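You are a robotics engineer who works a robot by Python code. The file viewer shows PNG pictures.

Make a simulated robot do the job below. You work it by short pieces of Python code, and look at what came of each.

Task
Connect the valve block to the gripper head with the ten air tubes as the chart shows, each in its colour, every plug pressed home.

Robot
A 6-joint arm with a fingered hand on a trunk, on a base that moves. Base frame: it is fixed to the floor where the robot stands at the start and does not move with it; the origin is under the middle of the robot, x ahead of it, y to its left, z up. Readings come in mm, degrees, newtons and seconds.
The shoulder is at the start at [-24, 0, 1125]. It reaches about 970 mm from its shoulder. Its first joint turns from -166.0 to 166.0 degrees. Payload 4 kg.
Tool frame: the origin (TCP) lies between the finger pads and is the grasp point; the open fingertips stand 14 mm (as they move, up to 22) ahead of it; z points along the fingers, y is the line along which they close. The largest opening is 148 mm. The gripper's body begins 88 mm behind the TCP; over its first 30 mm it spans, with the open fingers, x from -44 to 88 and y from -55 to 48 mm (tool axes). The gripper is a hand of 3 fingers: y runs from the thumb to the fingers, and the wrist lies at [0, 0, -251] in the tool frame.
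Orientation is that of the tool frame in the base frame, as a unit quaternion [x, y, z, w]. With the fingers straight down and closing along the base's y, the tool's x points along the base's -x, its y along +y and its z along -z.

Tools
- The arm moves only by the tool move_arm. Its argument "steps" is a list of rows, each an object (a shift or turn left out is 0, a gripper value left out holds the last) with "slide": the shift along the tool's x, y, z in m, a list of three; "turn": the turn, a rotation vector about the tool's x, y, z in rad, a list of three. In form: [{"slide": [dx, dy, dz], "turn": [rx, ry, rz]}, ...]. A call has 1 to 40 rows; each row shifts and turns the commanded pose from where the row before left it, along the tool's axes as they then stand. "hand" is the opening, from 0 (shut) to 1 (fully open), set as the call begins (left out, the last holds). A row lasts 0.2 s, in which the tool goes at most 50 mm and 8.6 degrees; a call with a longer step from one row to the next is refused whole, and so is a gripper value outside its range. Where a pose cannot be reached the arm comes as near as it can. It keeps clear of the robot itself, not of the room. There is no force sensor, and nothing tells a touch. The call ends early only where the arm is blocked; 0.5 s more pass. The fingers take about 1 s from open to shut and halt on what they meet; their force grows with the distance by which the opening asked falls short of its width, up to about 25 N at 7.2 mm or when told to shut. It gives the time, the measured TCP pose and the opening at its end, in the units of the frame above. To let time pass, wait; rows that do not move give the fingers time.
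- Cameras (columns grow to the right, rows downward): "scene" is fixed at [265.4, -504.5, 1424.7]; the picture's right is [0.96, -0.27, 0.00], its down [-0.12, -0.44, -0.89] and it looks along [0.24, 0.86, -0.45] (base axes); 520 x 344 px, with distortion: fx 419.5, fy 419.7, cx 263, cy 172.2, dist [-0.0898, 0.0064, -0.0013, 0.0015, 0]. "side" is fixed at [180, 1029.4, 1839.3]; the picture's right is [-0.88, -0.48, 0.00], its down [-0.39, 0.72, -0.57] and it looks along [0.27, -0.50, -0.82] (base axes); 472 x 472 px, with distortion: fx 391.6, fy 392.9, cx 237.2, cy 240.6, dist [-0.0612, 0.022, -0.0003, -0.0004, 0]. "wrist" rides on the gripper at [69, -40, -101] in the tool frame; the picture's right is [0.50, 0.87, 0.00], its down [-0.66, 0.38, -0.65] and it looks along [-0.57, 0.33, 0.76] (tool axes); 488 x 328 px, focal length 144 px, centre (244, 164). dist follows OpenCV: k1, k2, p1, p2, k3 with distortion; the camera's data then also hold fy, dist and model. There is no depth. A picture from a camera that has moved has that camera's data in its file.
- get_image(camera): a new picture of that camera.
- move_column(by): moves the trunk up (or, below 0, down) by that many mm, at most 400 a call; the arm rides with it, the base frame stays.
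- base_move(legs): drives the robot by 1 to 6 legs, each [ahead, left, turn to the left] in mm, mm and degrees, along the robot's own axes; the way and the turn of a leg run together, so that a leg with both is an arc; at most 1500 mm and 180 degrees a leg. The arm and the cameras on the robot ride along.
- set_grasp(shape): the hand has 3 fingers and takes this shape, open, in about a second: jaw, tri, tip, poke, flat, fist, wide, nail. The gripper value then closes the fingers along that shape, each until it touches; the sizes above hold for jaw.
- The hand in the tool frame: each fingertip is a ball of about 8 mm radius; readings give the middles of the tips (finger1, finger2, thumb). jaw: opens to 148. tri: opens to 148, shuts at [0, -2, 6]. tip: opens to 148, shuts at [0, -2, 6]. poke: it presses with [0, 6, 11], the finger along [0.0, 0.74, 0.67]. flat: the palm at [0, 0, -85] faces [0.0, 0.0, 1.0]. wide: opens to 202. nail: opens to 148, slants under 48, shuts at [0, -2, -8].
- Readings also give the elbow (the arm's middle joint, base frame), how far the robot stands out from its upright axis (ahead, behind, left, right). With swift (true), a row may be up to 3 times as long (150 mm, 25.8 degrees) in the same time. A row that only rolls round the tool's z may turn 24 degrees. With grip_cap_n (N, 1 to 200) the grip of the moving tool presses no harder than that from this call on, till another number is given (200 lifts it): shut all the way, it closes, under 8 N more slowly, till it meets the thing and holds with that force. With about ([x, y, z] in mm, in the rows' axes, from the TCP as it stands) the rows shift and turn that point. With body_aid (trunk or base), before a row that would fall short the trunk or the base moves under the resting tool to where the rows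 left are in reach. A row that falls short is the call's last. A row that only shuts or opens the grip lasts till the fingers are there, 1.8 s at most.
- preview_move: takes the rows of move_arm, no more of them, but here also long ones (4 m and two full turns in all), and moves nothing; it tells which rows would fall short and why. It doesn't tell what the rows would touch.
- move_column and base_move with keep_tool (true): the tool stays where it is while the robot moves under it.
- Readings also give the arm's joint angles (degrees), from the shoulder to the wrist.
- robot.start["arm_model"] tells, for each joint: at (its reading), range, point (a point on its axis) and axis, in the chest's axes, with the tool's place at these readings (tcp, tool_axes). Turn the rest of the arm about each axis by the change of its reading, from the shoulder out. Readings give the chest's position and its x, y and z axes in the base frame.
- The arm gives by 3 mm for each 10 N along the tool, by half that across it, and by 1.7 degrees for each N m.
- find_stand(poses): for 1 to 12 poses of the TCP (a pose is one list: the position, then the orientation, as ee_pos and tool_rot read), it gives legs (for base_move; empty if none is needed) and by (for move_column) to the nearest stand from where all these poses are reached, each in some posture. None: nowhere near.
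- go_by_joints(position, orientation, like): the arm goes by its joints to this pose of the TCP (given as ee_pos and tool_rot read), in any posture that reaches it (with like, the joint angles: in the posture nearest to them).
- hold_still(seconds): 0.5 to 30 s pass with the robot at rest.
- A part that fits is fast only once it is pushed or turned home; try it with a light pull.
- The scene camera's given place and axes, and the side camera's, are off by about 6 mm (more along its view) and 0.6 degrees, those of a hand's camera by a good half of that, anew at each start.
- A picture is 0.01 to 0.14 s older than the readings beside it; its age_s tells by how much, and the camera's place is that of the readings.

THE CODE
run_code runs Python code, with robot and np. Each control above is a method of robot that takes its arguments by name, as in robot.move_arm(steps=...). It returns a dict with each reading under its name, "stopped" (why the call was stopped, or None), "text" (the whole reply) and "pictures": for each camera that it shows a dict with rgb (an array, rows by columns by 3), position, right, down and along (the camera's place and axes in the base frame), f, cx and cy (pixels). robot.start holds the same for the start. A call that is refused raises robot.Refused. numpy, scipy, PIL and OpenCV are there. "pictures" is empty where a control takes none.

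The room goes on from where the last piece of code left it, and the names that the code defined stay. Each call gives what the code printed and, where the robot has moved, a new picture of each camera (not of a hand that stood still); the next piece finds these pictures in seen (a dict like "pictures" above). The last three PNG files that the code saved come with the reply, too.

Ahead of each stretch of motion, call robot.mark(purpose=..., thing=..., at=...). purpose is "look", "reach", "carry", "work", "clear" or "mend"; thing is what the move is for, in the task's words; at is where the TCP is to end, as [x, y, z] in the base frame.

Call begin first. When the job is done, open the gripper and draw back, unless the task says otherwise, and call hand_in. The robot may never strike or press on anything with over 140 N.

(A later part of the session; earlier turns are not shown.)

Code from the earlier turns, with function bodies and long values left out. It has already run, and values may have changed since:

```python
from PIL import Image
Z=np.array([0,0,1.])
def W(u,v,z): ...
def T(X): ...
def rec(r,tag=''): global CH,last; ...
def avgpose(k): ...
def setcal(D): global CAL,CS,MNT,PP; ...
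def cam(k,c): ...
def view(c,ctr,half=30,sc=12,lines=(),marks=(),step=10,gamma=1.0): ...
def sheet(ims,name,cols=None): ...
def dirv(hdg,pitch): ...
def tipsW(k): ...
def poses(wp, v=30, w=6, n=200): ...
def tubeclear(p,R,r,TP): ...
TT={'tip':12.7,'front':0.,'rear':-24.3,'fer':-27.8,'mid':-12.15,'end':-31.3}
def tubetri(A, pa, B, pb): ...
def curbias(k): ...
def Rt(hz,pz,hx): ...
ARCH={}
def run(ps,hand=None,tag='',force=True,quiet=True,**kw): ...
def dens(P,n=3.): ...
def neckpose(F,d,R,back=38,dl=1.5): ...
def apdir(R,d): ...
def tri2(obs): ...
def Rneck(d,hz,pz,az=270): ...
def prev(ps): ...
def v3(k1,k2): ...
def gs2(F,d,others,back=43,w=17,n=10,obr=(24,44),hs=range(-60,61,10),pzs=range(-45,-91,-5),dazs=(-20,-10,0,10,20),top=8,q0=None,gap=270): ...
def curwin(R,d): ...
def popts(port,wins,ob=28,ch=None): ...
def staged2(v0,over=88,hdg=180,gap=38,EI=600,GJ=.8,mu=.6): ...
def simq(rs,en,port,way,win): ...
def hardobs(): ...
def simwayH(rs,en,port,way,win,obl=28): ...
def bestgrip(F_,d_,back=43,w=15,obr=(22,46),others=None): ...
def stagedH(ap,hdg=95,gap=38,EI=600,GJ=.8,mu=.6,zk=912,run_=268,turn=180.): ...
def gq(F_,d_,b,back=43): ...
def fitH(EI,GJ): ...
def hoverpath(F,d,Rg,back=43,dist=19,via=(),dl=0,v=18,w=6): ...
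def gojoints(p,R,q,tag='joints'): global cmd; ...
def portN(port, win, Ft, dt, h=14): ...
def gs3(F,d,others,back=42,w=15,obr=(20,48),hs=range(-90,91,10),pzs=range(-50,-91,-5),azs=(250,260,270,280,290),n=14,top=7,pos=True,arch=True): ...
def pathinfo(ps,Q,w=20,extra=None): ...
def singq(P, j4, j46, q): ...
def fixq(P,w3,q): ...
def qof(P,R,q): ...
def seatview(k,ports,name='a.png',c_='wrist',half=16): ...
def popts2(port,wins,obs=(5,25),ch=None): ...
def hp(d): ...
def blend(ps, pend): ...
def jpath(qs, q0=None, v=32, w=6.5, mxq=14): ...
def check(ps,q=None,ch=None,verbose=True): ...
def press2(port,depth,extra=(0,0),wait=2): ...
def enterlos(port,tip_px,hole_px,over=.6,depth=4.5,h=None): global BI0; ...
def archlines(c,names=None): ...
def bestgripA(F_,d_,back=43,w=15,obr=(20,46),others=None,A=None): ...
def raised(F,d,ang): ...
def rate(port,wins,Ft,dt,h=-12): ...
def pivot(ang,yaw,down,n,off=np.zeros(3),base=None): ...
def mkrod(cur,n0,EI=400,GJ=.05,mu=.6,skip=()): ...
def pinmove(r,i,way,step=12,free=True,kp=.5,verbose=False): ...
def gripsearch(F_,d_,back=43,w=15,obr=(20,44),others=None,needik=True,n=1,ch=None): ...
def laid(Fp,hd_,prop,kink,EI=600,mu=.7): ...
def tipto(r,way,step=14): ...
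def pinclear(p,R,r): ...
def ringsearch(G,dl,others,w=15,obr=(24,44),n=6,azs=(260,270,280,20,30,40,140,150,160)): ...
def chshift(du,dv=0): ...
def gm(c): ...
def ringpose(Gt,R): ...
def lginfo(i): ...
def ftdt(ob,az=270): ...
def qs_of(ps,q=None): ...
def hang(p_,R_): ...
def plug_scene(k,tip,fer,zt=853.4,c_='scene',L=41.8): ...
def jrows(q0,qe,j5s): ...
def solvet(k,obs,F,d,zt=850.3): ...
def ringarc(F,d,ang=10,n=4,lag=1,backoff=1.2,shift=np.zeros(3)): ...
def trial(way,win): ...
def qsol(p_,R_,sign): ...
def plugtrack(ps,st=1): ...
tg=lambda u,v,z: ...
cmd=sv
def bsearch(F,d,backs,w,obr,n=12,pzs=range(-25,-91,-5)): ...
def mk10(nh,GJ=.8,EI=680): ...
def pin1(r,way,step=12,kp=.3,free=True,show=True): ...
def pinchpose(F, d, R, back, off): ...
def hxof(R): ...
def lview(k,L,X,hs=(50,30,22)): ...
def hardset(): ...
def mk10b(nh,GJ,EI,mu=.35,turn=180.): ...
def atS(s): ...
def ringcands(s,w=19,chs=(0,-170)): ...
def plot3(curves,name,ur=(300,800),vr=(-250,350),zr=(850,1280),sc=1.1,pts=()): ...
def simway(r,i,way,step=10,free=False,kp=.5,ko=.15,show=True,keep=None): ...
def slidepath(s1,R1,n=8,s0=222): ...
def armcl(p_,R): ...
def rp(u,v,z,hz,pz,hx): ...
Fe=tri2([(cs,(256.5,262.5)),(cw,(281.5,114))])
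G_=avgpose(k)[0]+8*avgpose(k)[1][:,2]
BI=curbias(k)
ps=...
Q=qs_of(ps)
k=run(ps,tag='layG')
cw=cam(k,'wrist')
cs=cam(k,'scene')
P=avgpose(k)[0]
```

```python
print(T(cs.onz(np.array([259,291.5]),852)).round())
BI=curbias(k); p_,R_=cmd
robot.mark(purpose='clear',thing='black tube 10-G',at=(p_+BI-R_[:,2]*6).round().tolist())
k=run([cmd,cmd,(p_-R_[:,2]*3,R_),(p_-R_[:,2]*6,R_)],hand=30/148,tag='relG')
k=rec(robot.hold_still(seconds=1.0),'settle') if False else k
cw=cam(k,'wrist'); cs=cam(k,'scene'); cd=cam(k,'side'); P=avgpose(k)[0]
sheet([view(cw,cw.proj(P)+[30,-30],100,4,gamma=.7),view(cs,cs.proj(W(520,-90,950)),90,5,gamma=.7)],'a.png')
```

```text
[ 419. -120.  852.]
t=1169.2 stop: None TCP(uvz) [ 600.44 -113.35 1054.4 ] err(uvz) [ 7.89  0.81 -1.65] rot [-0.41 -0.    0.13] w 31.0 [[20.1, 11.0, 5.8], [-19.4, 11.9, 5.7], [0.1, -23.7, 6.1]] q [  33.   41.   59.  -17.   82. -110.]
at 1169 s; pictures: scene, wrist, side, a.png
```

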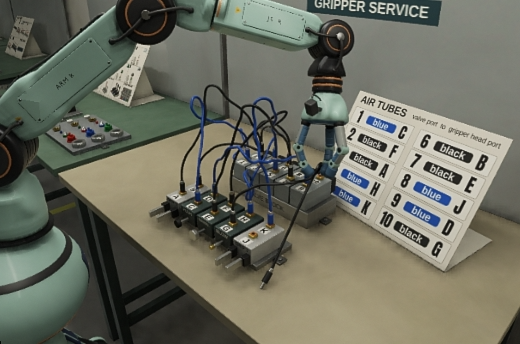

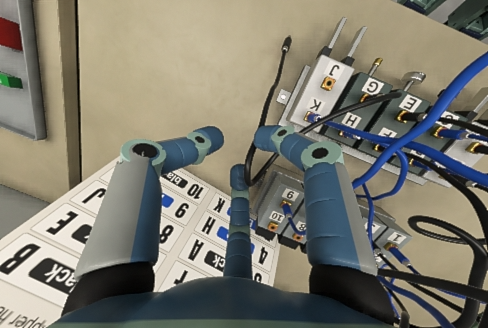

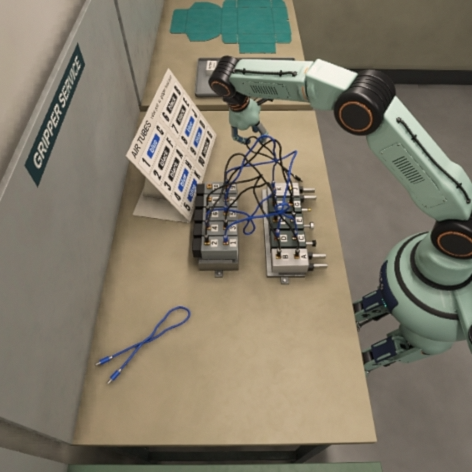

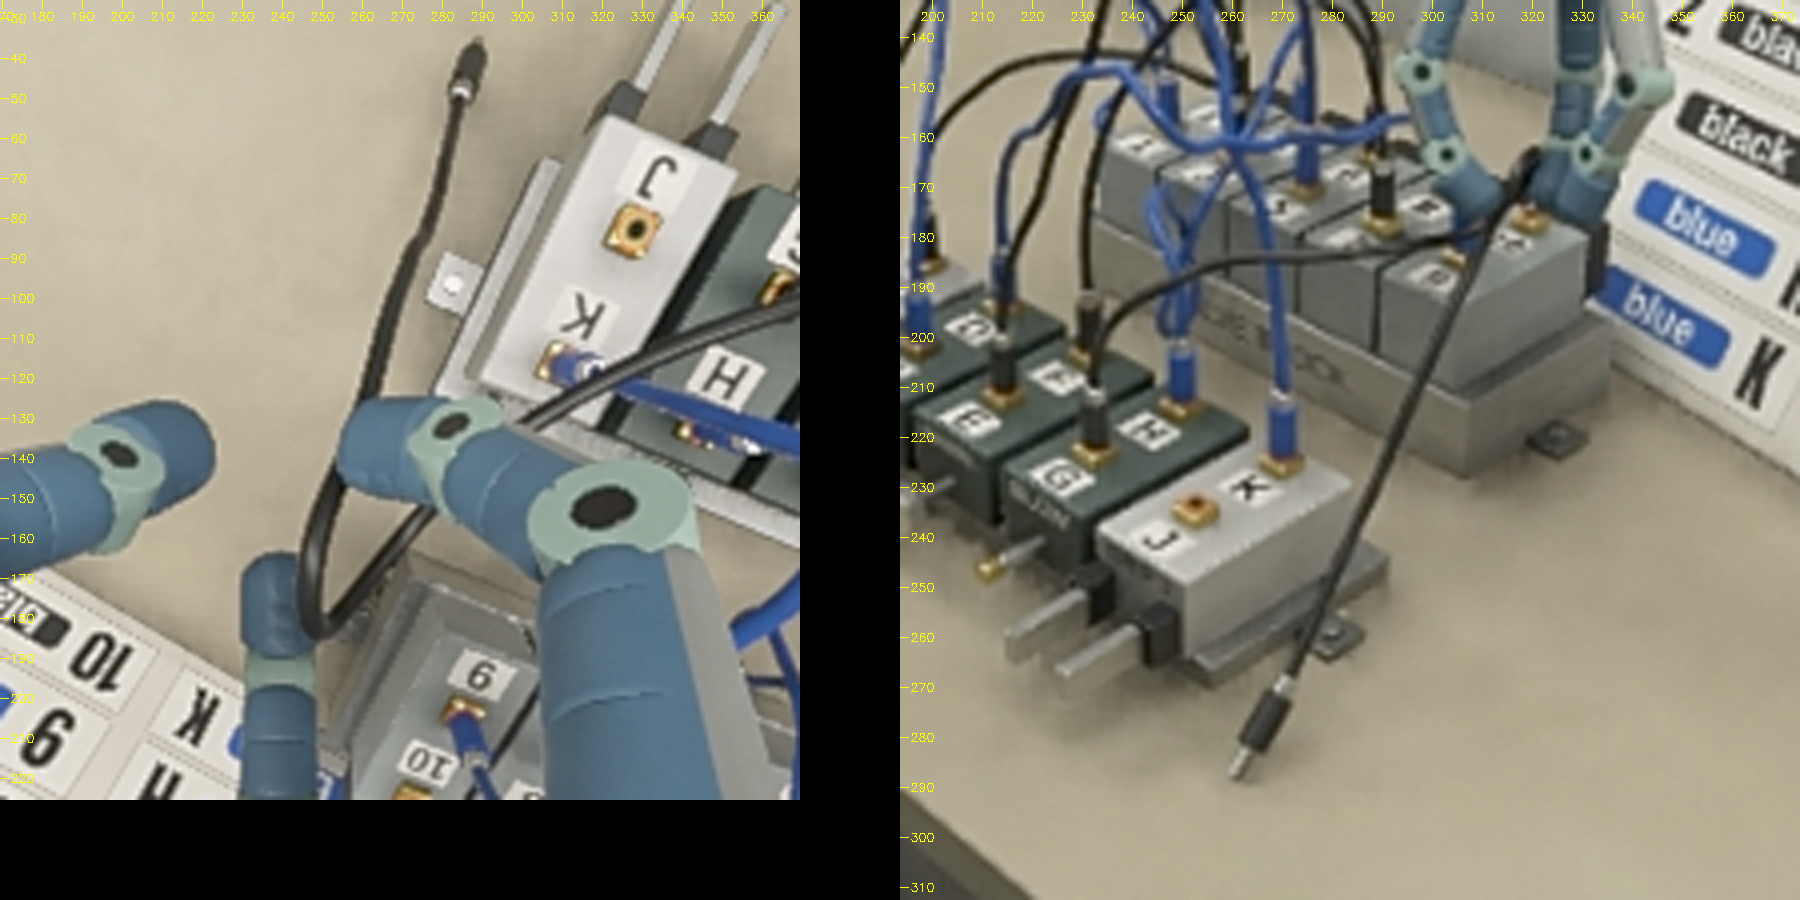

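```python
print(TT)
A_=cs.onz(np.array([260.7,288.3]),852); Fe=tri2([(cs,(270.2,269.7)),(cw,(284.7,47.8))]); d=(A_-Fe)/np.linalg.norm(A_-Fe); F=A_-14*d
F,d=solvet(k,[('scene','tip',np.array([260.5,288.3])),('scene','fer',np.array([270.2,269.7])),('wrist','fer',np.array([284.7,47.8]))],F,d) if 'fer' in TT else (F,d)
print(T(F).round(),hp(d))
leg=tubetri(cs,[(273,263),(280,247),(287,232),(294,215),(302,199),(309,183),(316,170)],cw,[(284,52),(280,72),(276,84),(269,98),(262,122),(254,143),(247,165),(247,180)])
first=tubetri(cs,[(233,203),(241,191),(256,185),(270,184),(285,183),(300,180),(310,176)],cw,[(400,95),(370,99),(340,110),(318,120),(300,131),(275,155),(262,172),(252,183)])
print('to K tube',np.linalg.norm(dens(first)[:,None]-ARCH['5K'][None],axis=2).min().round(1))
Ft0=np.array([0,-42.5*np.sin(np.radians(28)),6+42.5*np.cos(np.radians(28))]); dt0=np.array([0,-np.sin(np.radians(28)),np.cos(np.radians(28))])
rate('10',[0,15,30,45,60,75,90],Ft0,dt0)
```

```text
{'tip': 14.0, 'front': 0.0, 'rear': -24.3, 'fer': -27.8, 'mid': -12.15, 'end': -31.3, 'n42': -42}
[ 456.4 -112.9  880.3] [[0.0, 0.0], [0.0, -0.0]]
res [-0.3  0.5  0.2 -0.5 -0.   0.  -0. ]
[ 436.3 -114.8  862. ] (185, -43)
[ 436. -115.  862.] (185, -43)
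(273, 263) [ 466. -111.  891.] 0.2
(280, 247) [ 489. -108.  916.] 0.2
(287, 232) [ 512. -105.  940.] 0.2
(294, 215) [ 531. -106.  971.] 0.2
(302, 199) [ 553. -107. 1000.] 0.2
(309, 183) [ 574. -105. 1027.] 0.1
(316, 170) [ 595. -105. 1049.] 0.2
(233, 203) [487.  29. 961.] 0.3
(241, 191) [496.  12. 993.] 0.2
(256, 185) [ 512.  -17. 1013.] 0.4
(270, 184) [ 531.  -39. 1016.] 0.3
(285, 183) [ 553.  -60. 1018.] 0.4
(300, 180) [ 584.  -74. 1019.] 0.3
(310, 176) [ 606.  -82. 1023.] 0.3
to K tube 19.5
0 {'5K': (-13, 0), '7E': (-3, 24), '9D': (-11, 64), '6B': (1, 68)} (4.9, 'plug9', 'f2.7') [[31, 33, 86, 33, 34, -55], [31, 33, 86, -147, -34, 125]]
15 {'5K': (5, 15), '7E': (-3, 41), '9D': (3, 66)} (8.1, 'plug9', 'f2.7') [[34, 36, 81, 37, 43, -73], [34, 36, 81, -143, -43, 107]]
30 {} (15.0, 'plug9', 'f2.6') [[35, 40, 73, 38, 54, -86], [35, 40, 73, -142, -54, 94]]
45 {} (23.4, 'plug9', 'f2.5') [[36, 45, 63, 36, 65, -96], [36, 45, 63, -144, -65, 84]]
60 {} (27.4, '10', 'f2.0') [[36, 52, 51, 33, 78, -106], [36, 52, 51, -147, -78, 74]]
75 {} (27.8, '10', 'f2.0') [[36, 61, 31, 30, 92, -113], [36, 61, 31, -150, -92, 67]]
90 no reach
at 1169 s; pictures: none, as the robot has not moved
```

```python
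BI=curbias(k)
d1=dirv(186,-38); F1=(F+14*d)-14*d1
R=Rneck(d1,186,-67,270); p,_=neckpose(F1,d1,R,back=42.5,dl=.8); hov=p+apdir(R,d1)*28; print(T(p).round(),T(hov).round(),hxof(R))
p_,R_=cmd
ps=poses([(p_-R_[:,2]*28+W(0,-4,0)-W(0,0,0),R_),(W(565,-122,1088)-BI,Rt(205,-68,150)),(W(515,-118,1010)-BI,Rt(190,-67,112)),(hov-BI,R)],v=26,w=7); Q=qs_of(ps)
Lg=dens(np.vstack([PP['G']+Z*31,first,W(615,-95,1045)[None],leg[::-1],Fe[None]]))
print(np.round(Q[::3]).astype(int).tolist()); pathinfo(ps,Q,24); print([int(tubeclear(a+BI,b,20,Lg)) for a,b in ps]); prev(ps)
```

```text
[ 472. -111.  893.] [ 473. -111.  921.] 96.0
[[33, 42, 56, -16, 85, -110], [36, 39, 57, -15, 88, -98], [38, 38, 64, -14, 85, -78], [39, 39, 72, -13, 78, -58], [41, 41, 82, -13, 68, -43]]
rows 15 hard [117, 133, 146, 145, 143, 134, 122, 108, 92, 75, 59, 45, 31, 23, 19]
tubes [71, 75, 74, 74, 72, 68, 62, 52, 42, 38, 19, 0, -1, 6, 11]
tcp [[605, -111, 1066], [586, -118, 1087], [559, -122, 1087], [542, -121, 1067], [525, -119, 1031], [503, -116, 987], [481, -113, 941], [473, -111, 921]]
[3, 16, 17, 20, 24, 24, 21, 21, 21, 12, 6, 6, 0, -3, -5]
preview: every row is in reach | fingertips at the last pose, as now bent (base frame): [[462.0, 154.0, 910.0], [485.0, 122.0, 911.0], [447.0, 119.0, 924.0]]
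at 1169 s; pictures: scene, wrist, side
```

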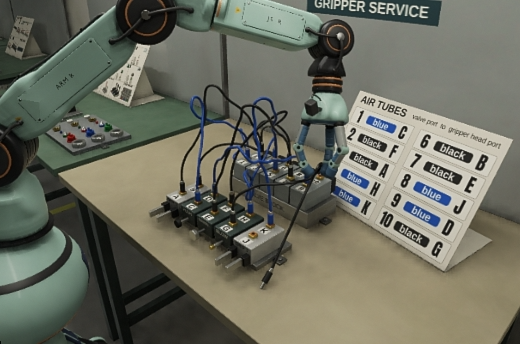

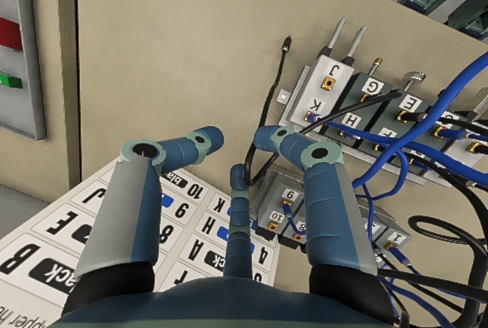

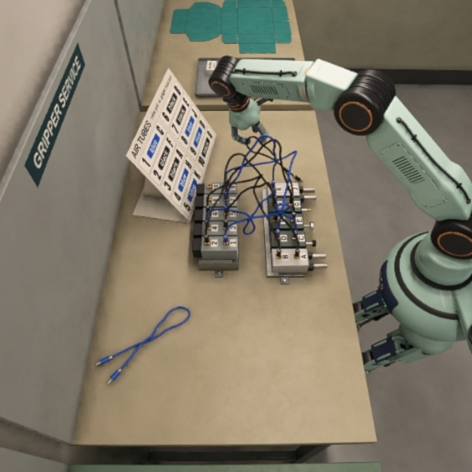

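```python
ps=poses([(p_-R_[:,2]*28+W(0,-4,0)-W(0,0,0),R_),(W(565,-130,1086)-BI,Rt(210,-70,160)),(W(505,-142,1020)-BI,Rt(200,-72,135)),(W(478,-135,965)-BI,Rt(192,-74,115))],v=26,w=7); Q=qs_of(ps)
pathinfo(ps,Q,24); print([int(tubeclear(a+BI,b,20,Lg)) for a,b in ps])
robot.mark(purpose='reach',thing='black tube 10-G (free plug by its neck)',at=(ps[-1][0]+BI).round().tolist())
k=run(ps,hand=22/148,tag='toNeck10')
cw=cam(k,'wrist'); cs=cam(k,'scene'); cd=cam(k,'side'); P=avgpose(k)[0]
sheet([view(cw,cw.proj(P)+[10,0],100,4,gamma=.7),view(cs,cs.proj(W(520,-90,950)),90,5,gamma=.7)],'a.png')
```

```text
rows 12 hard [116, 132, 147, 147, 139, 126, 115, 103, 93, 81, 72, 68]
tubes [71, 76, 81, 86, 75, 65, 58, 56, 57, 58, 51, 49]
tcp [[605, -111, 1065], [581, -124, 1085], [541, -136, 1073], [514, -141, 1034], [492, -141, 998], [480, -136, 969]]
[2, 15, 17, 26, 28, 29, 31, 37, 37, 33, 29, 27]
t=1172.3 stop: None TCP(uvz) [ 478.05 -136.51  965.1 ] err(uvz) [ 8.05  0.1  -1.79] rot [ 0.14 -0.24 -0.19] w 23.1 [[16.7, 10.0, 5.6], [-17.3, 9.8, 6.1], [-0.1, -19.3, 6.5]] q [ 45.  36.  84.  -9.  63. -65.]
at 1172 s; pictures: scene, wrist, side, a.png
```

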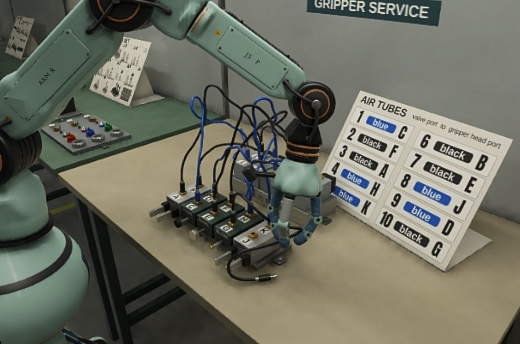

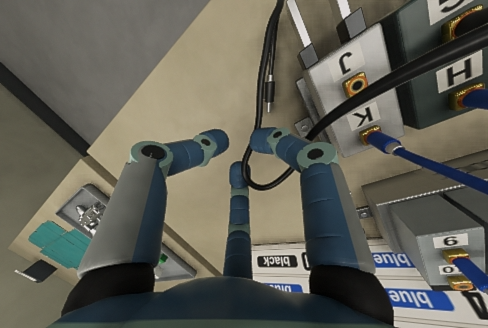

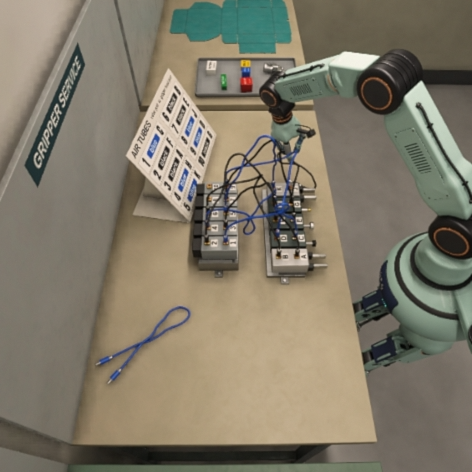

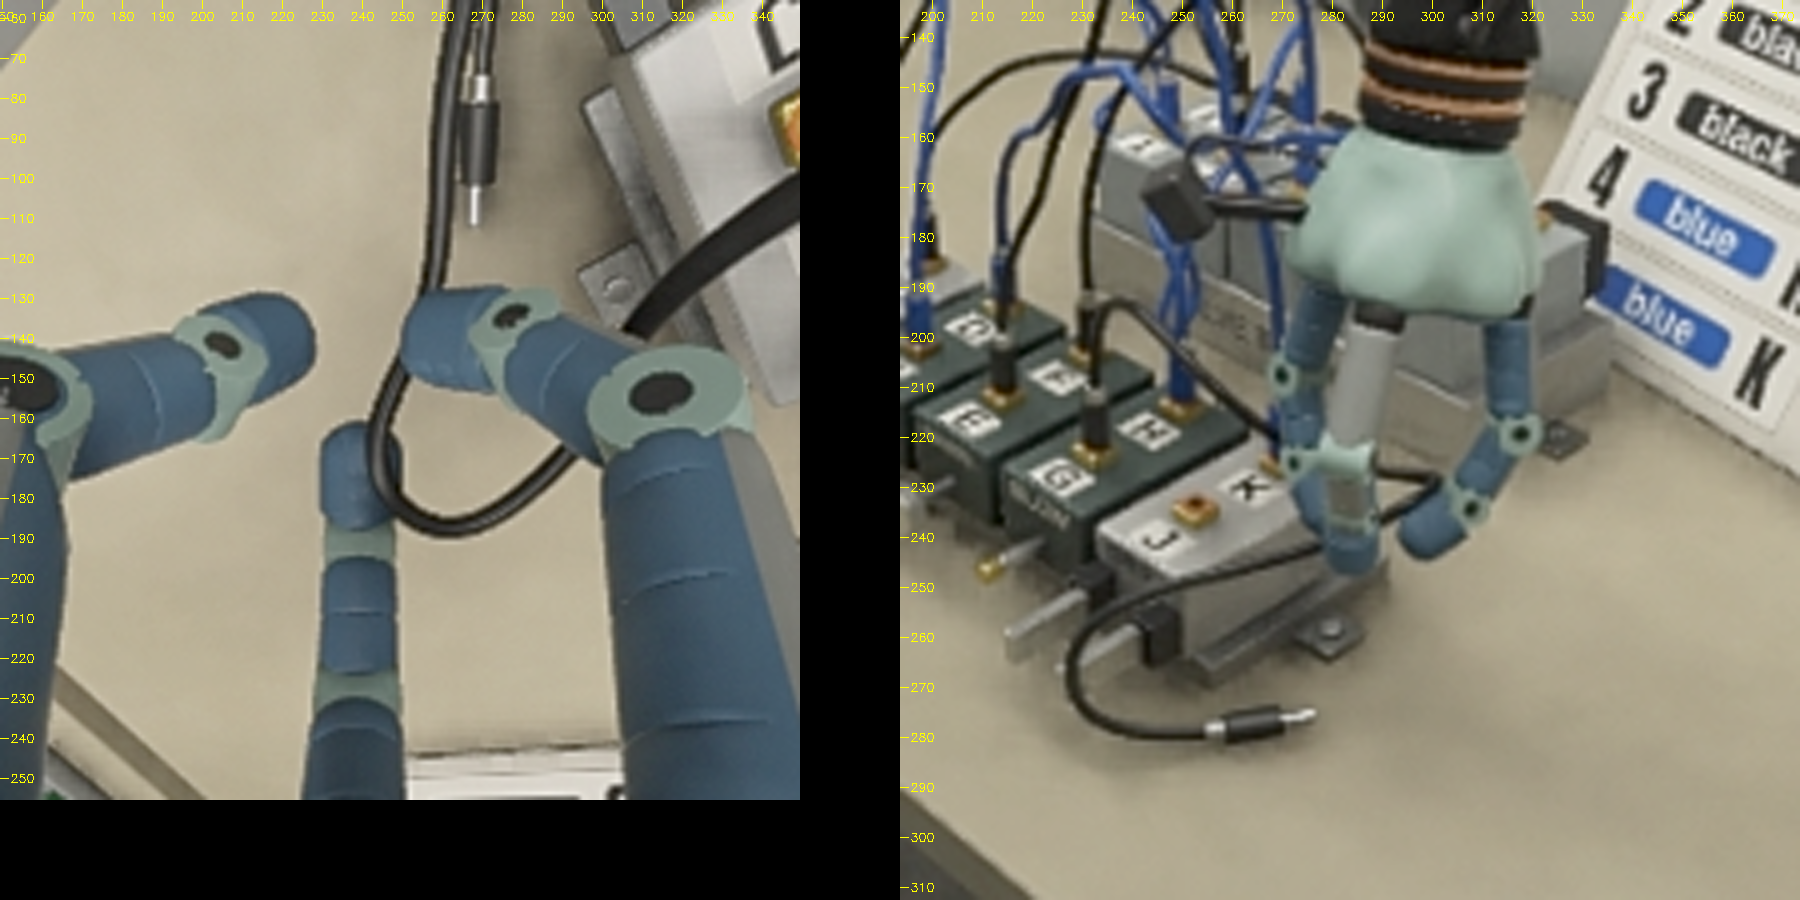

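```python
BI=curbias(k)
ps=poses([(W(510,-138,1015)-BI,Rt(200,-72,132)),(W(560,-126,1052)-BI,Rt(208,-72,150)),(W(605,-114,1055)-BI,Rt(212,-74,158)),(W(640,-104,1042)-BI,Rt(212,-78,158))],v=20,w=6); Q=qs_of(ps)
pathinfo(ps,Q,24); print(Q[-1].round())
robot.mark(purpose='mend',thing='black tube 10-G (lean its bend on tube K)',at=(ps[-1][0]+BI).round().tolist())
k=run(ps,tag='backG')
cw=cam(k,'wrist'); cs=cam(k,'scene'); cd=cam(k,'side'); P=avgpose(k)[0]
sheet([view(cw,cw.proj(P)+[20,-20],100,4,gamma=.7),view(cs,cs.proj(W(540,-90,950)),90,5,gamma=.7)],'a.png')
```

```text
rows 13 hard [75, 84, 92, 99, 106, 111, 115, 117, 119, 117, 106, 99, 97]
tubes [52, 56, 53, 52, 54, 58, 63, 66, 66, 64, 59, 55, 53]
tcp [[482, -137, 973], [501, -138, 1004], [526, -136, 1032], [556, -127, 1051], [592, -118, 1055], [627, -108, 1049], [640, -104, 1042]]
[  34.   45.   52.   -7.   82. -101.]
t=1175.5 stop: None TCP(uvz) [ 640.72 -104.3  1040.9 ] err(uvz) [ 9.19  0.46 -3.89] rot [-0.16  0.11  0.21] w 22.4 [[17.4, 10.0, 5.2], [-15.8, 10.1, 6.6], [-0.1, -19.3, 6.5]] q [  34.   45.   52.   -7.   82. -101.]
at 1175 s; pictures: scene, wrist, side, a.png
```

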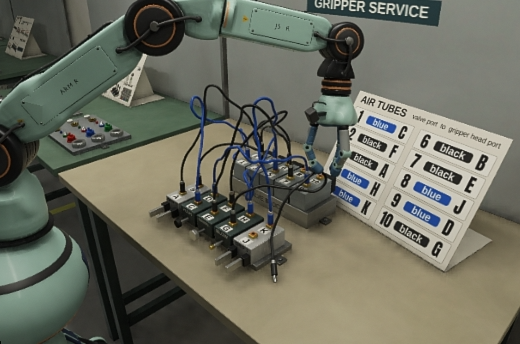

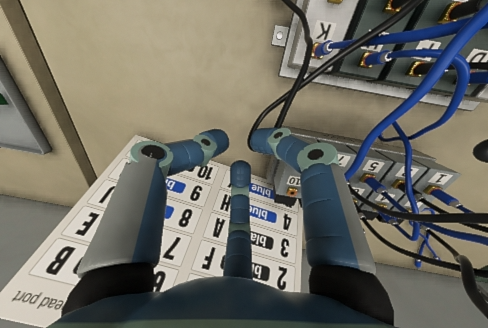

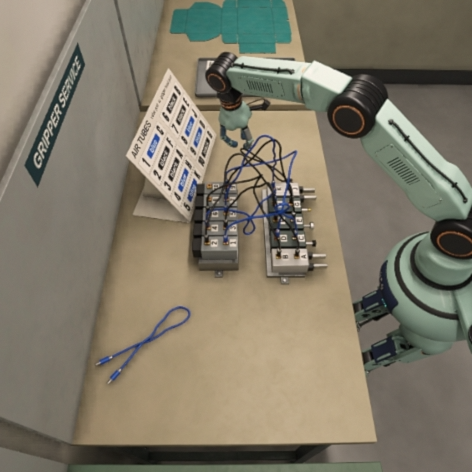

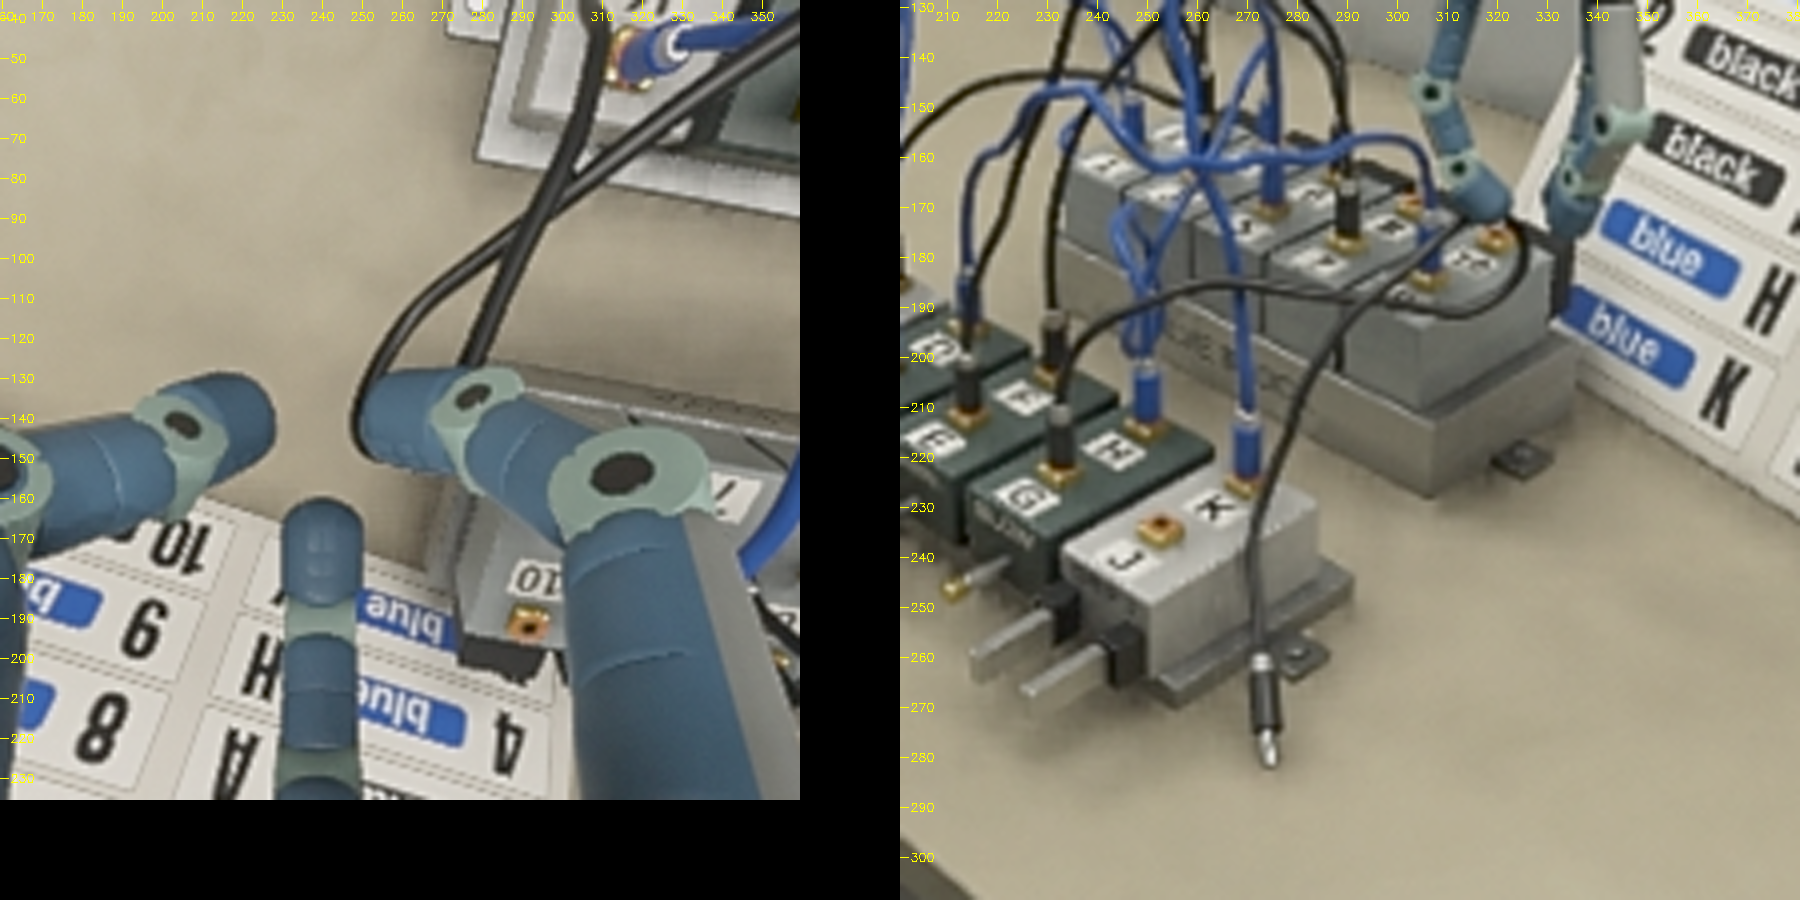

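```python
sheet([view(cs,cs.proj(W(600,-80,1010)),35,12,gamma=.7,step=5),view(cd,cd.proj(W(580,-80,1000)),35,12,gamma=.7,step=5)],'a.png')
first=tubetri(cs,[(233,203),(241,192),(256,186.5),(270,186),(285,188.5),(300,190),(312,192),(322,188),(326,181)],cw,[(400,15),(358,42),(328,63),(300,84),(280,97),(264,110),(254,124),(249,138),(250,148)])
leg=tubetri(cs,[(272.5,255),(271,240),(274,224),(281,206),(289,193),(298,186),(306,179),(313,173)],cw,[(280,0),(296,10),(306,25),(308,40),(304,68),(298,84),(286,107),(277,127),(272,138)])
print(T(tipsW(k)).round())
print('to K tube',np.linalg.norm(dens(first)[:,None]-ARCH['5K'][None],axis=2).min().round(1)); plug_scene(k,(274.5,281.5),(273,261),852)
```

```text
(233, 203) [509.  56. 940.] 29.7
(241, 192) [521.  41. 969.] 37.4
(256, 186.5) [528.   1. 996.] 11.6
(270, 186) [ 544.  -26. 1002.] 0.7
(285, 188.5) [566. -48. 996.] 0.2
(300, 190) [589. -71. 992.] 0.5
(312, 192) [608. -88. 986.] 0.3
(322, 188) [630. -97. 991.] 0.2
(326, 181) [ 643.  -97. 1003.] 0.1
(272.5, 255) [561. -18. 807.] 0.1
(271, 240) [508. -64. 901.] 0.2
(274, 224) [523. -58. 931.] 1.3
(281, 206) [535. -66. 974.] 1.5
(289, 193) [562. -64. 992.] 0.2
(298, 186) [ 587.  -66. 1001.] 0.1
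(306, 179) [ 604.  -73. 1013.] 0.3
(313, 173) [ 621.  -77. 1023.] 0.2
[[ 627.  -89. 1037.]
 [ 657. -101. 1031.]
 [ 633. -122. 1038.]]
to K tube 2.4
tip [ 461. -121.  852.] fer [ 471. -106.  890.] [234 -64] 0.0
tip [ 461. -121.  852.] fer [482. -96. 878.] [230 -38] 0.0
at 1175 s; pictures: a.png
```

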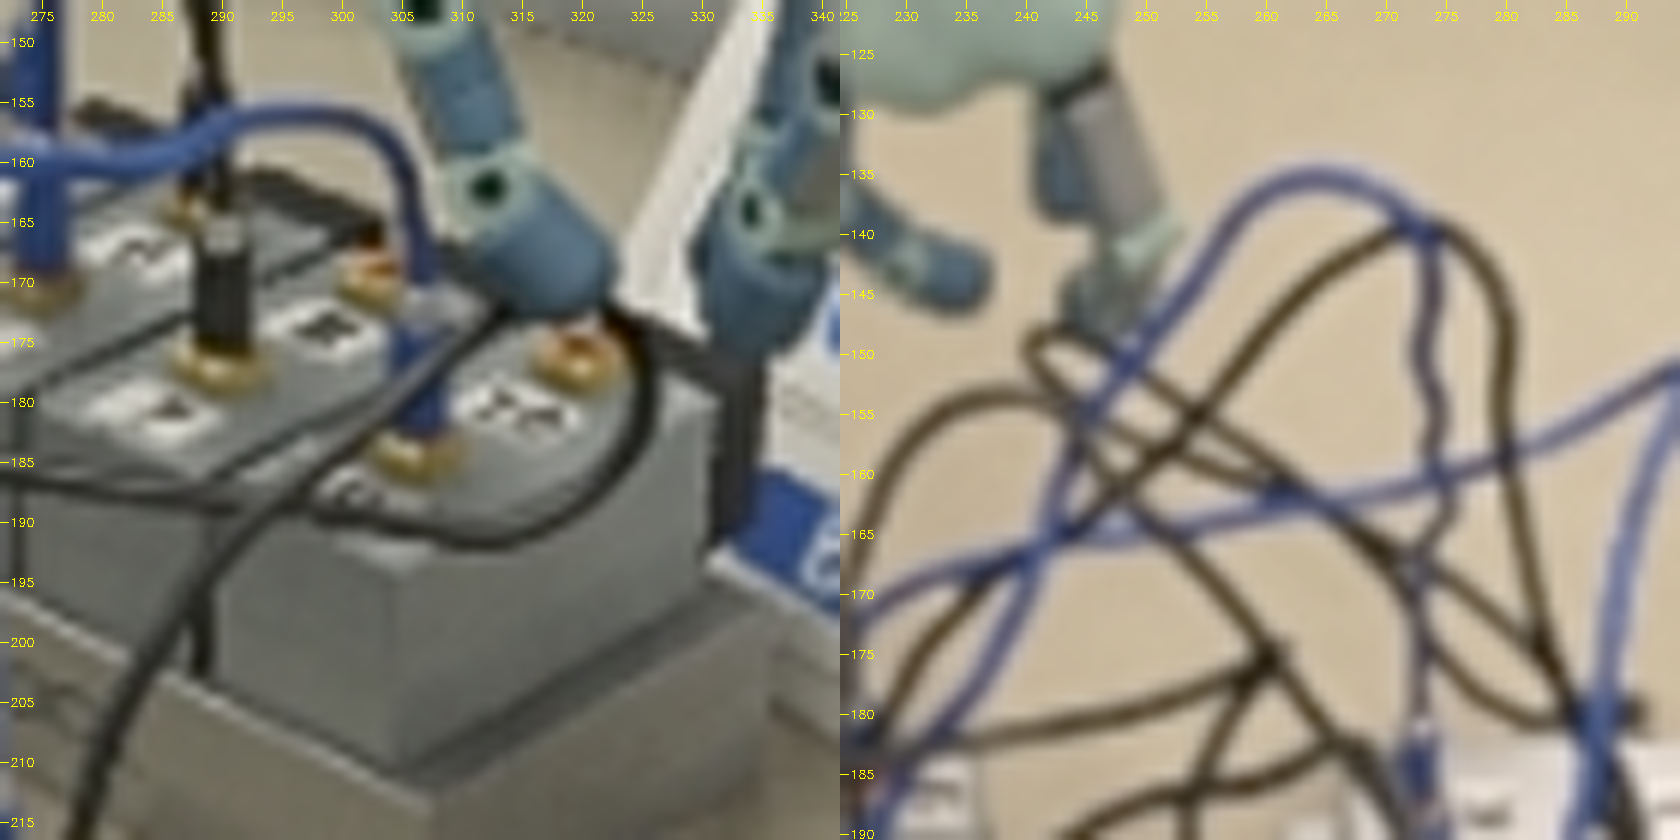

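```python
BI=curbias(k)
Lg=dens(np.vstack([PP['G']+Z*31,W(496,14,990),W(520,-8,1002),first[3:],W(640,-86,1022),leg[:0:-1],W(482,-96,878)]))
ps=poses([(W(640,-122,1066)-BI,Rt(212,-78,158)),(W(590,-150,1066)-BI,Rt(212,-78,152)),(W(520,-150,1020)-BI,Rt(215,-76,142)),(W(484,-128,968)-BI,Rt(220,-75,138))],v=24,w=6); Q=qs_of(ps)
pathinfo(ps,Q,22); print([int(tubeclear(a+BI,b,19,Lg)) for a,b in ps])
robot.mark(purpose='reach',thing='black tube 10-G (free plug by its neck)',at=(ps[-1][0]+BI).round().tolist())
k=run(ps,tag='toNeck10b')
cw=cam(k,'wrist'); cs=cam(k,'scene'); cd=cam(k,'side'); P=avgpose(k)[0]
sheet([view(cw,cw.proj(P)+[20,-10],100,4,gamma=.7),view(cs,cs.proj(W(540,-90,950)),90,5,gamma=.7)],'a.png')
```

```text
rows 12 hard [107, 128, 142, 148, 141, 130, 119, 109, 98, 85, 72, 67]
tubes [64, 82, 92, 99, 94, 81, 71, 65, 61, 52, 46, 42]
tcp [[640, -110, 1051], [620, -140, 1066], [575, -150, 1063], [537, -150, 1036], [505, -146, 1002], [486, -131, 973]]
[15, 36, 50, 63, 71, 73, 70, 64, 58, 52, 50, 50]
t=1178.2 stop: None TCP(uvz) [ 482.82 -128.41  969.2 ] err(uvz) [ 7.74  0.51 -2.42] rot [ 0.24 -0.17  0.3 ] w 22.6 [[17.4, 10.0, 5.2], [-15.8, 10.1, 6.6], [-0.1, -19.3, 6.5]] q [ 43.  31.  92. -12.  53. -84.]
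at 1178 s; pictures: scene, wrist, side, a.png
```

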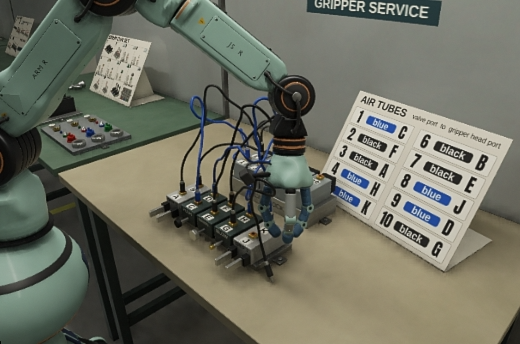

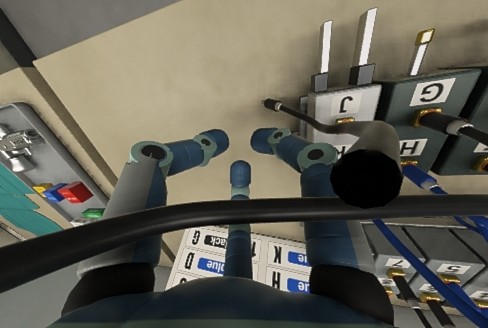

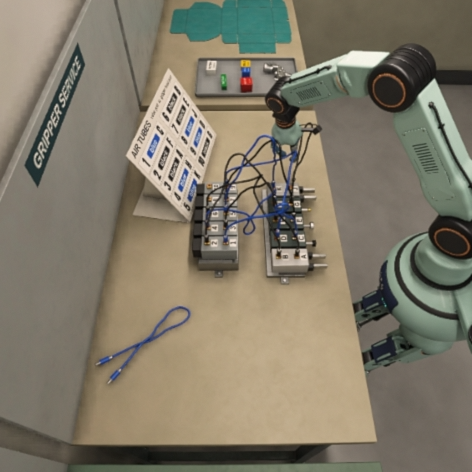

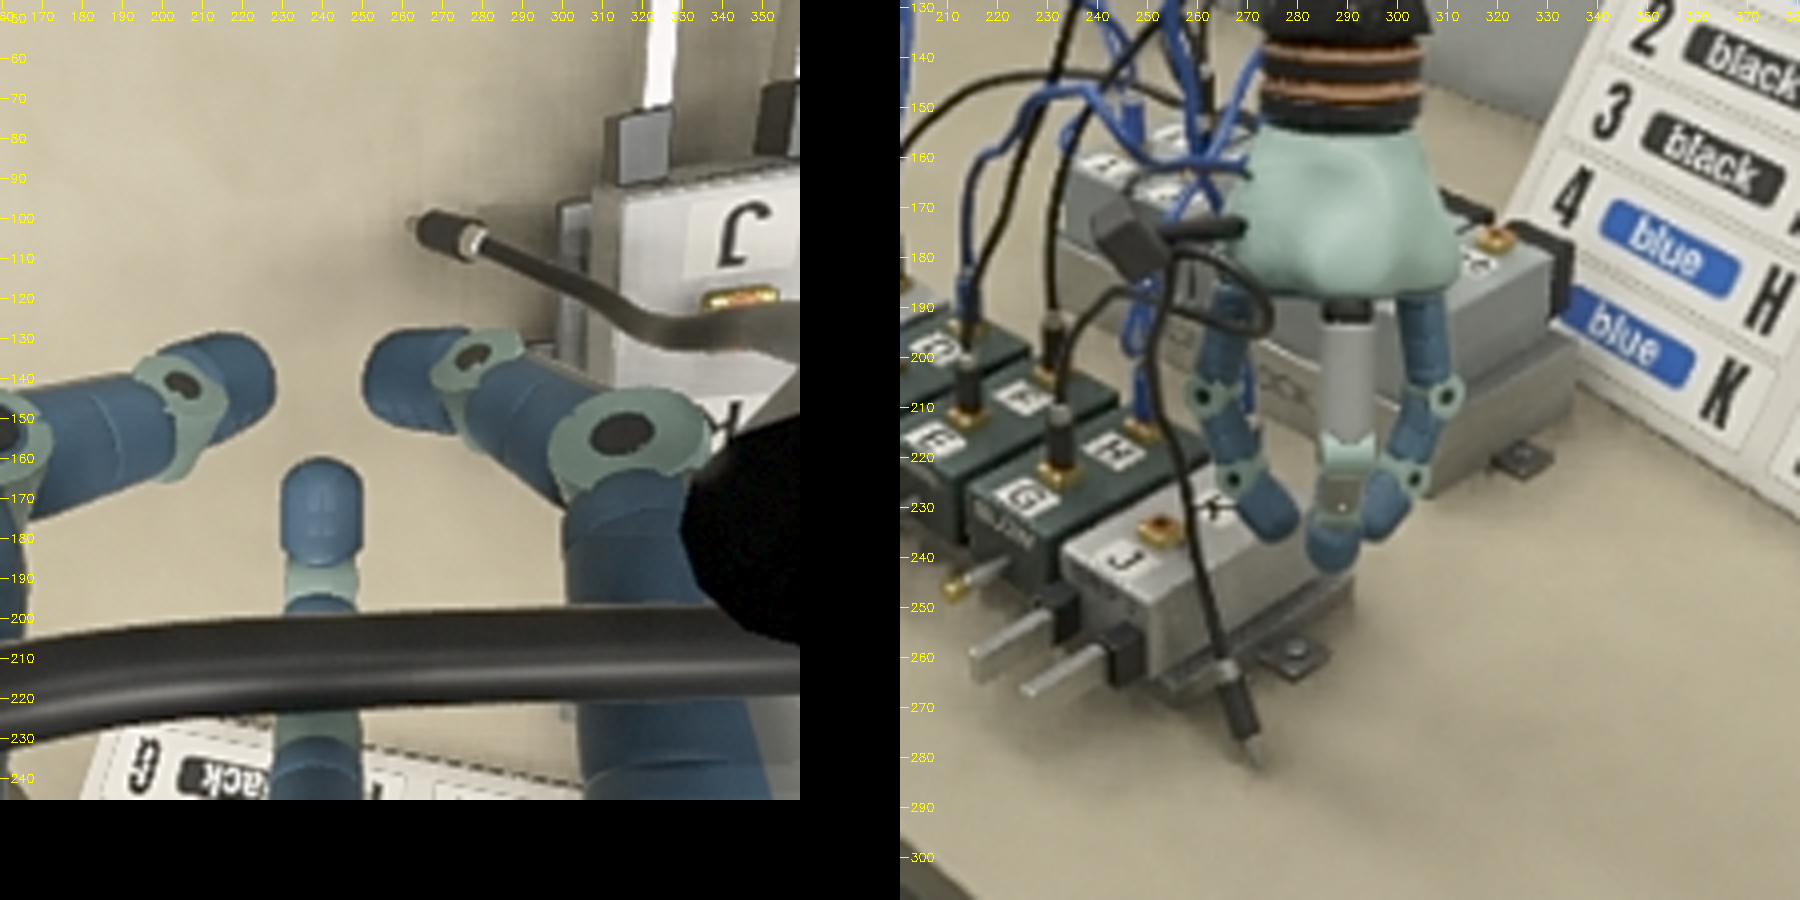

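```python
sheet([view(cs,(258,200),35,12,gamma=.6,step=5),view(cd,(300,160),45,9,gamma=.7,step=5)],'a.png')
Image.fromarray(view(cw,(300,164),164,4,gamma=.6,step=20)).save('b.png')
print(T(cw.p).round(),T(tipsW(k)).round())
```

```text
[ 430.  -93. 1073.] [[ 475. -110.  962.]
 [ 500. -132.  960.]
 [ 469. -143.  968.]]
at 1178 s; pictures: a.png, b.png
```

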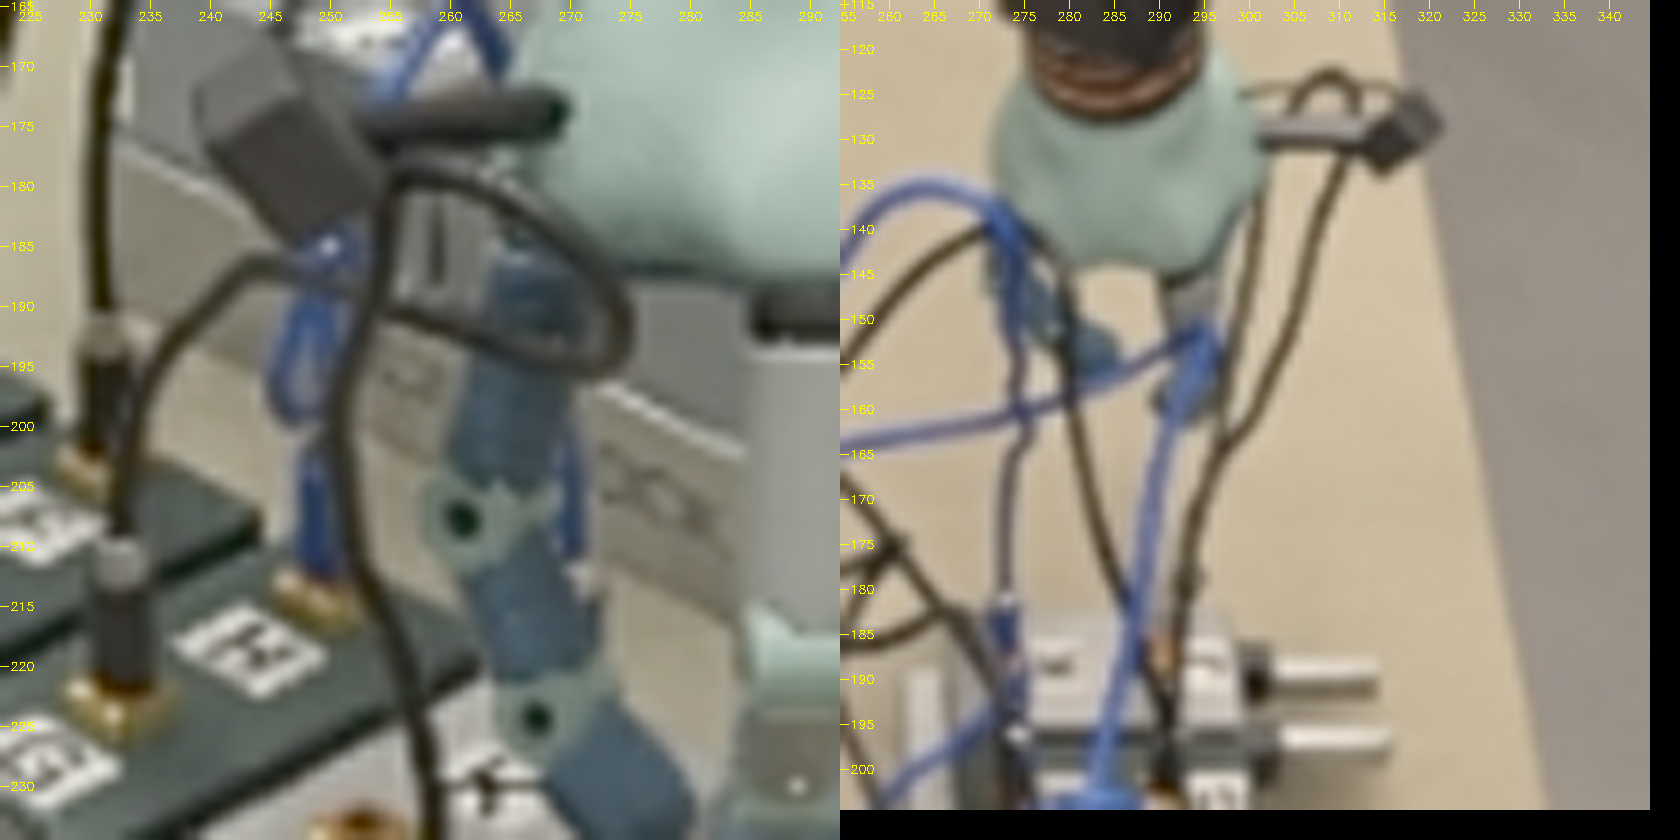

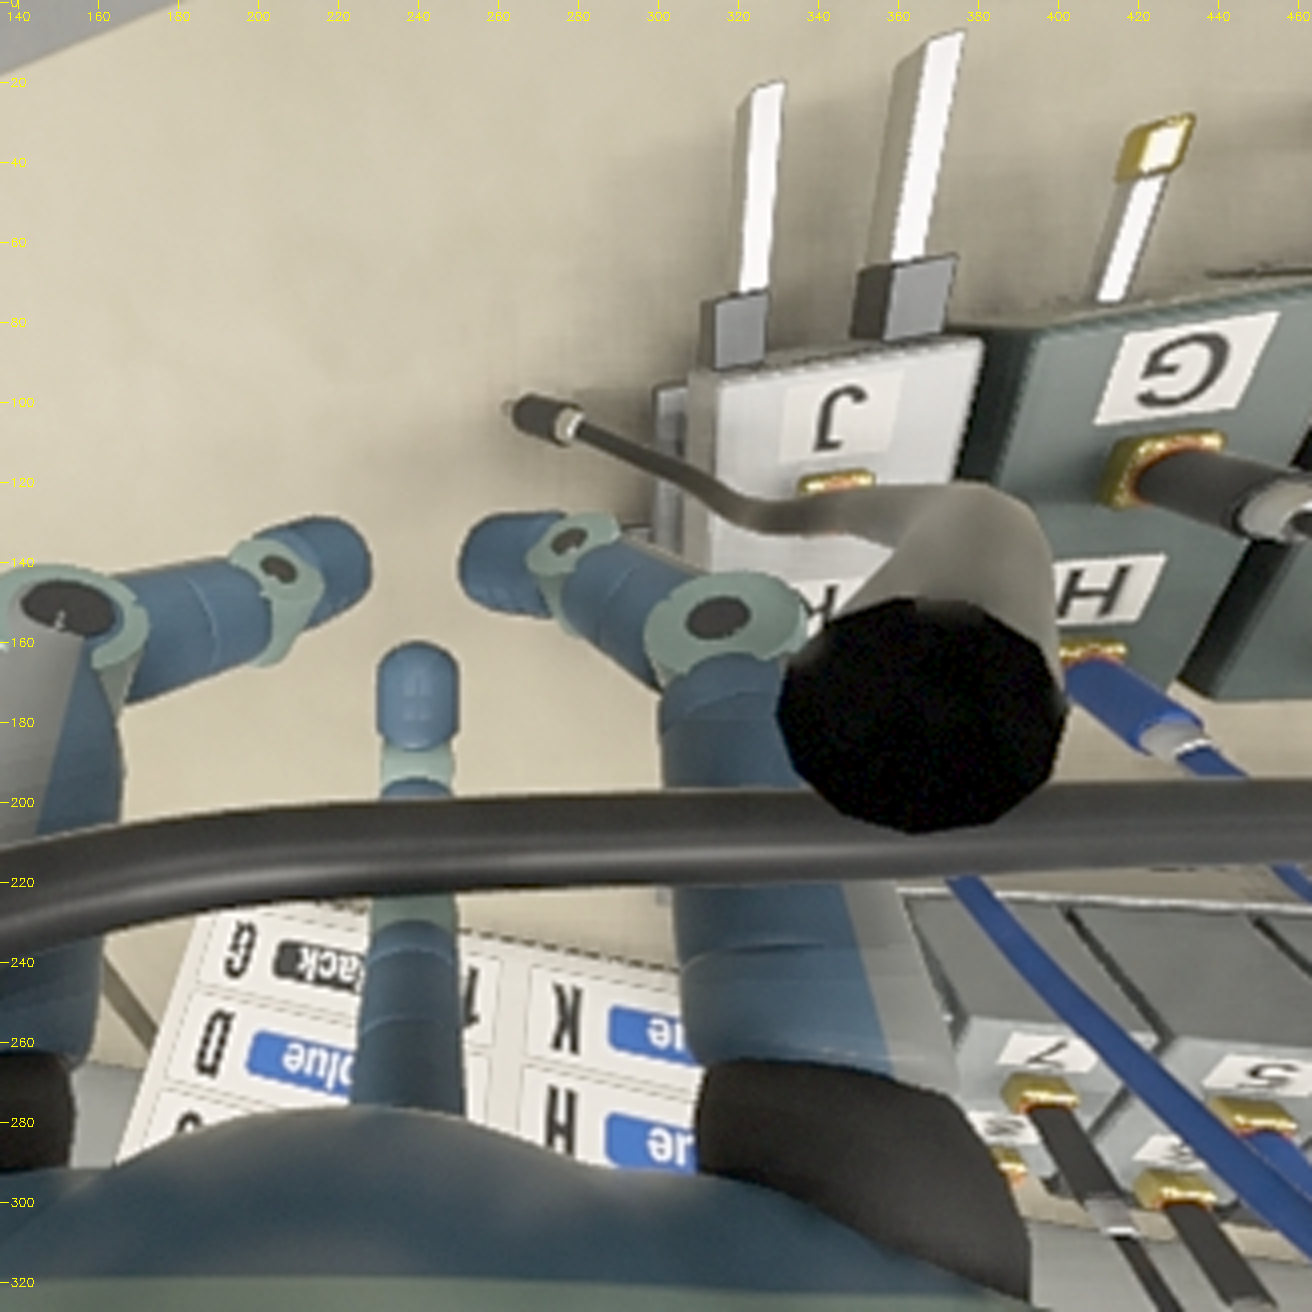

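```python
BI=curbias(k)
ps=poses([(W(505,-160,975)-BI,Rt(215,-80,148)),(W(505,-215,965)-BI,Rt(200,-88,165))],v=16,w=5); Q=qs_of(ps); print(Q[-1].round()); pathinfo(ps,Q,22)
robot.mark(purpose='mend',thing='black tube 10-G (let its loop stand free)',at=(ps[-1][0]+BI).round().tolist())
k=run(ps,tag='freeLoop')
cw=cam(k,'wrist'); cs=cam(k,'scene'); cd=cam(k,'side'); P=avgpose(k)[0]
sheet([view(cs,cs.proj(W(500,-90,970)),90,5,gamma=.7),view(cd,(285,160),50,9,gamma=.7,step=10)],'a.png')
```

```text
[  53.   44.   70.    5.   62. -130.]
rows 9 hard [72, 81, 92, 102, 106, 105, 102, 100, 99]
tubes [49, 61, 76, 91, 106, 120, 133, 142, 145]
tcp [[488, -133, 971], [504, -154, 975], [505, -179, 974], [505, -204, 968], [505, -215, 965]]
t=1180.4 stop: None TCP(uvz) [ 504.14 -216.51  964.8 ] err(uvz) [ 6.88 -0.51 -2.7 ] rot [-0.03  0.02  0.06] w 22.6 [[17.4, 10.0, 5.2], [-15.8, 10.1, 6.6], [-0.1, -19.3, 6.5]] q [  53.   44.   70.    5.   62. -130.]
at 1181 s; pictures: scene, wrist, side, a.png
```

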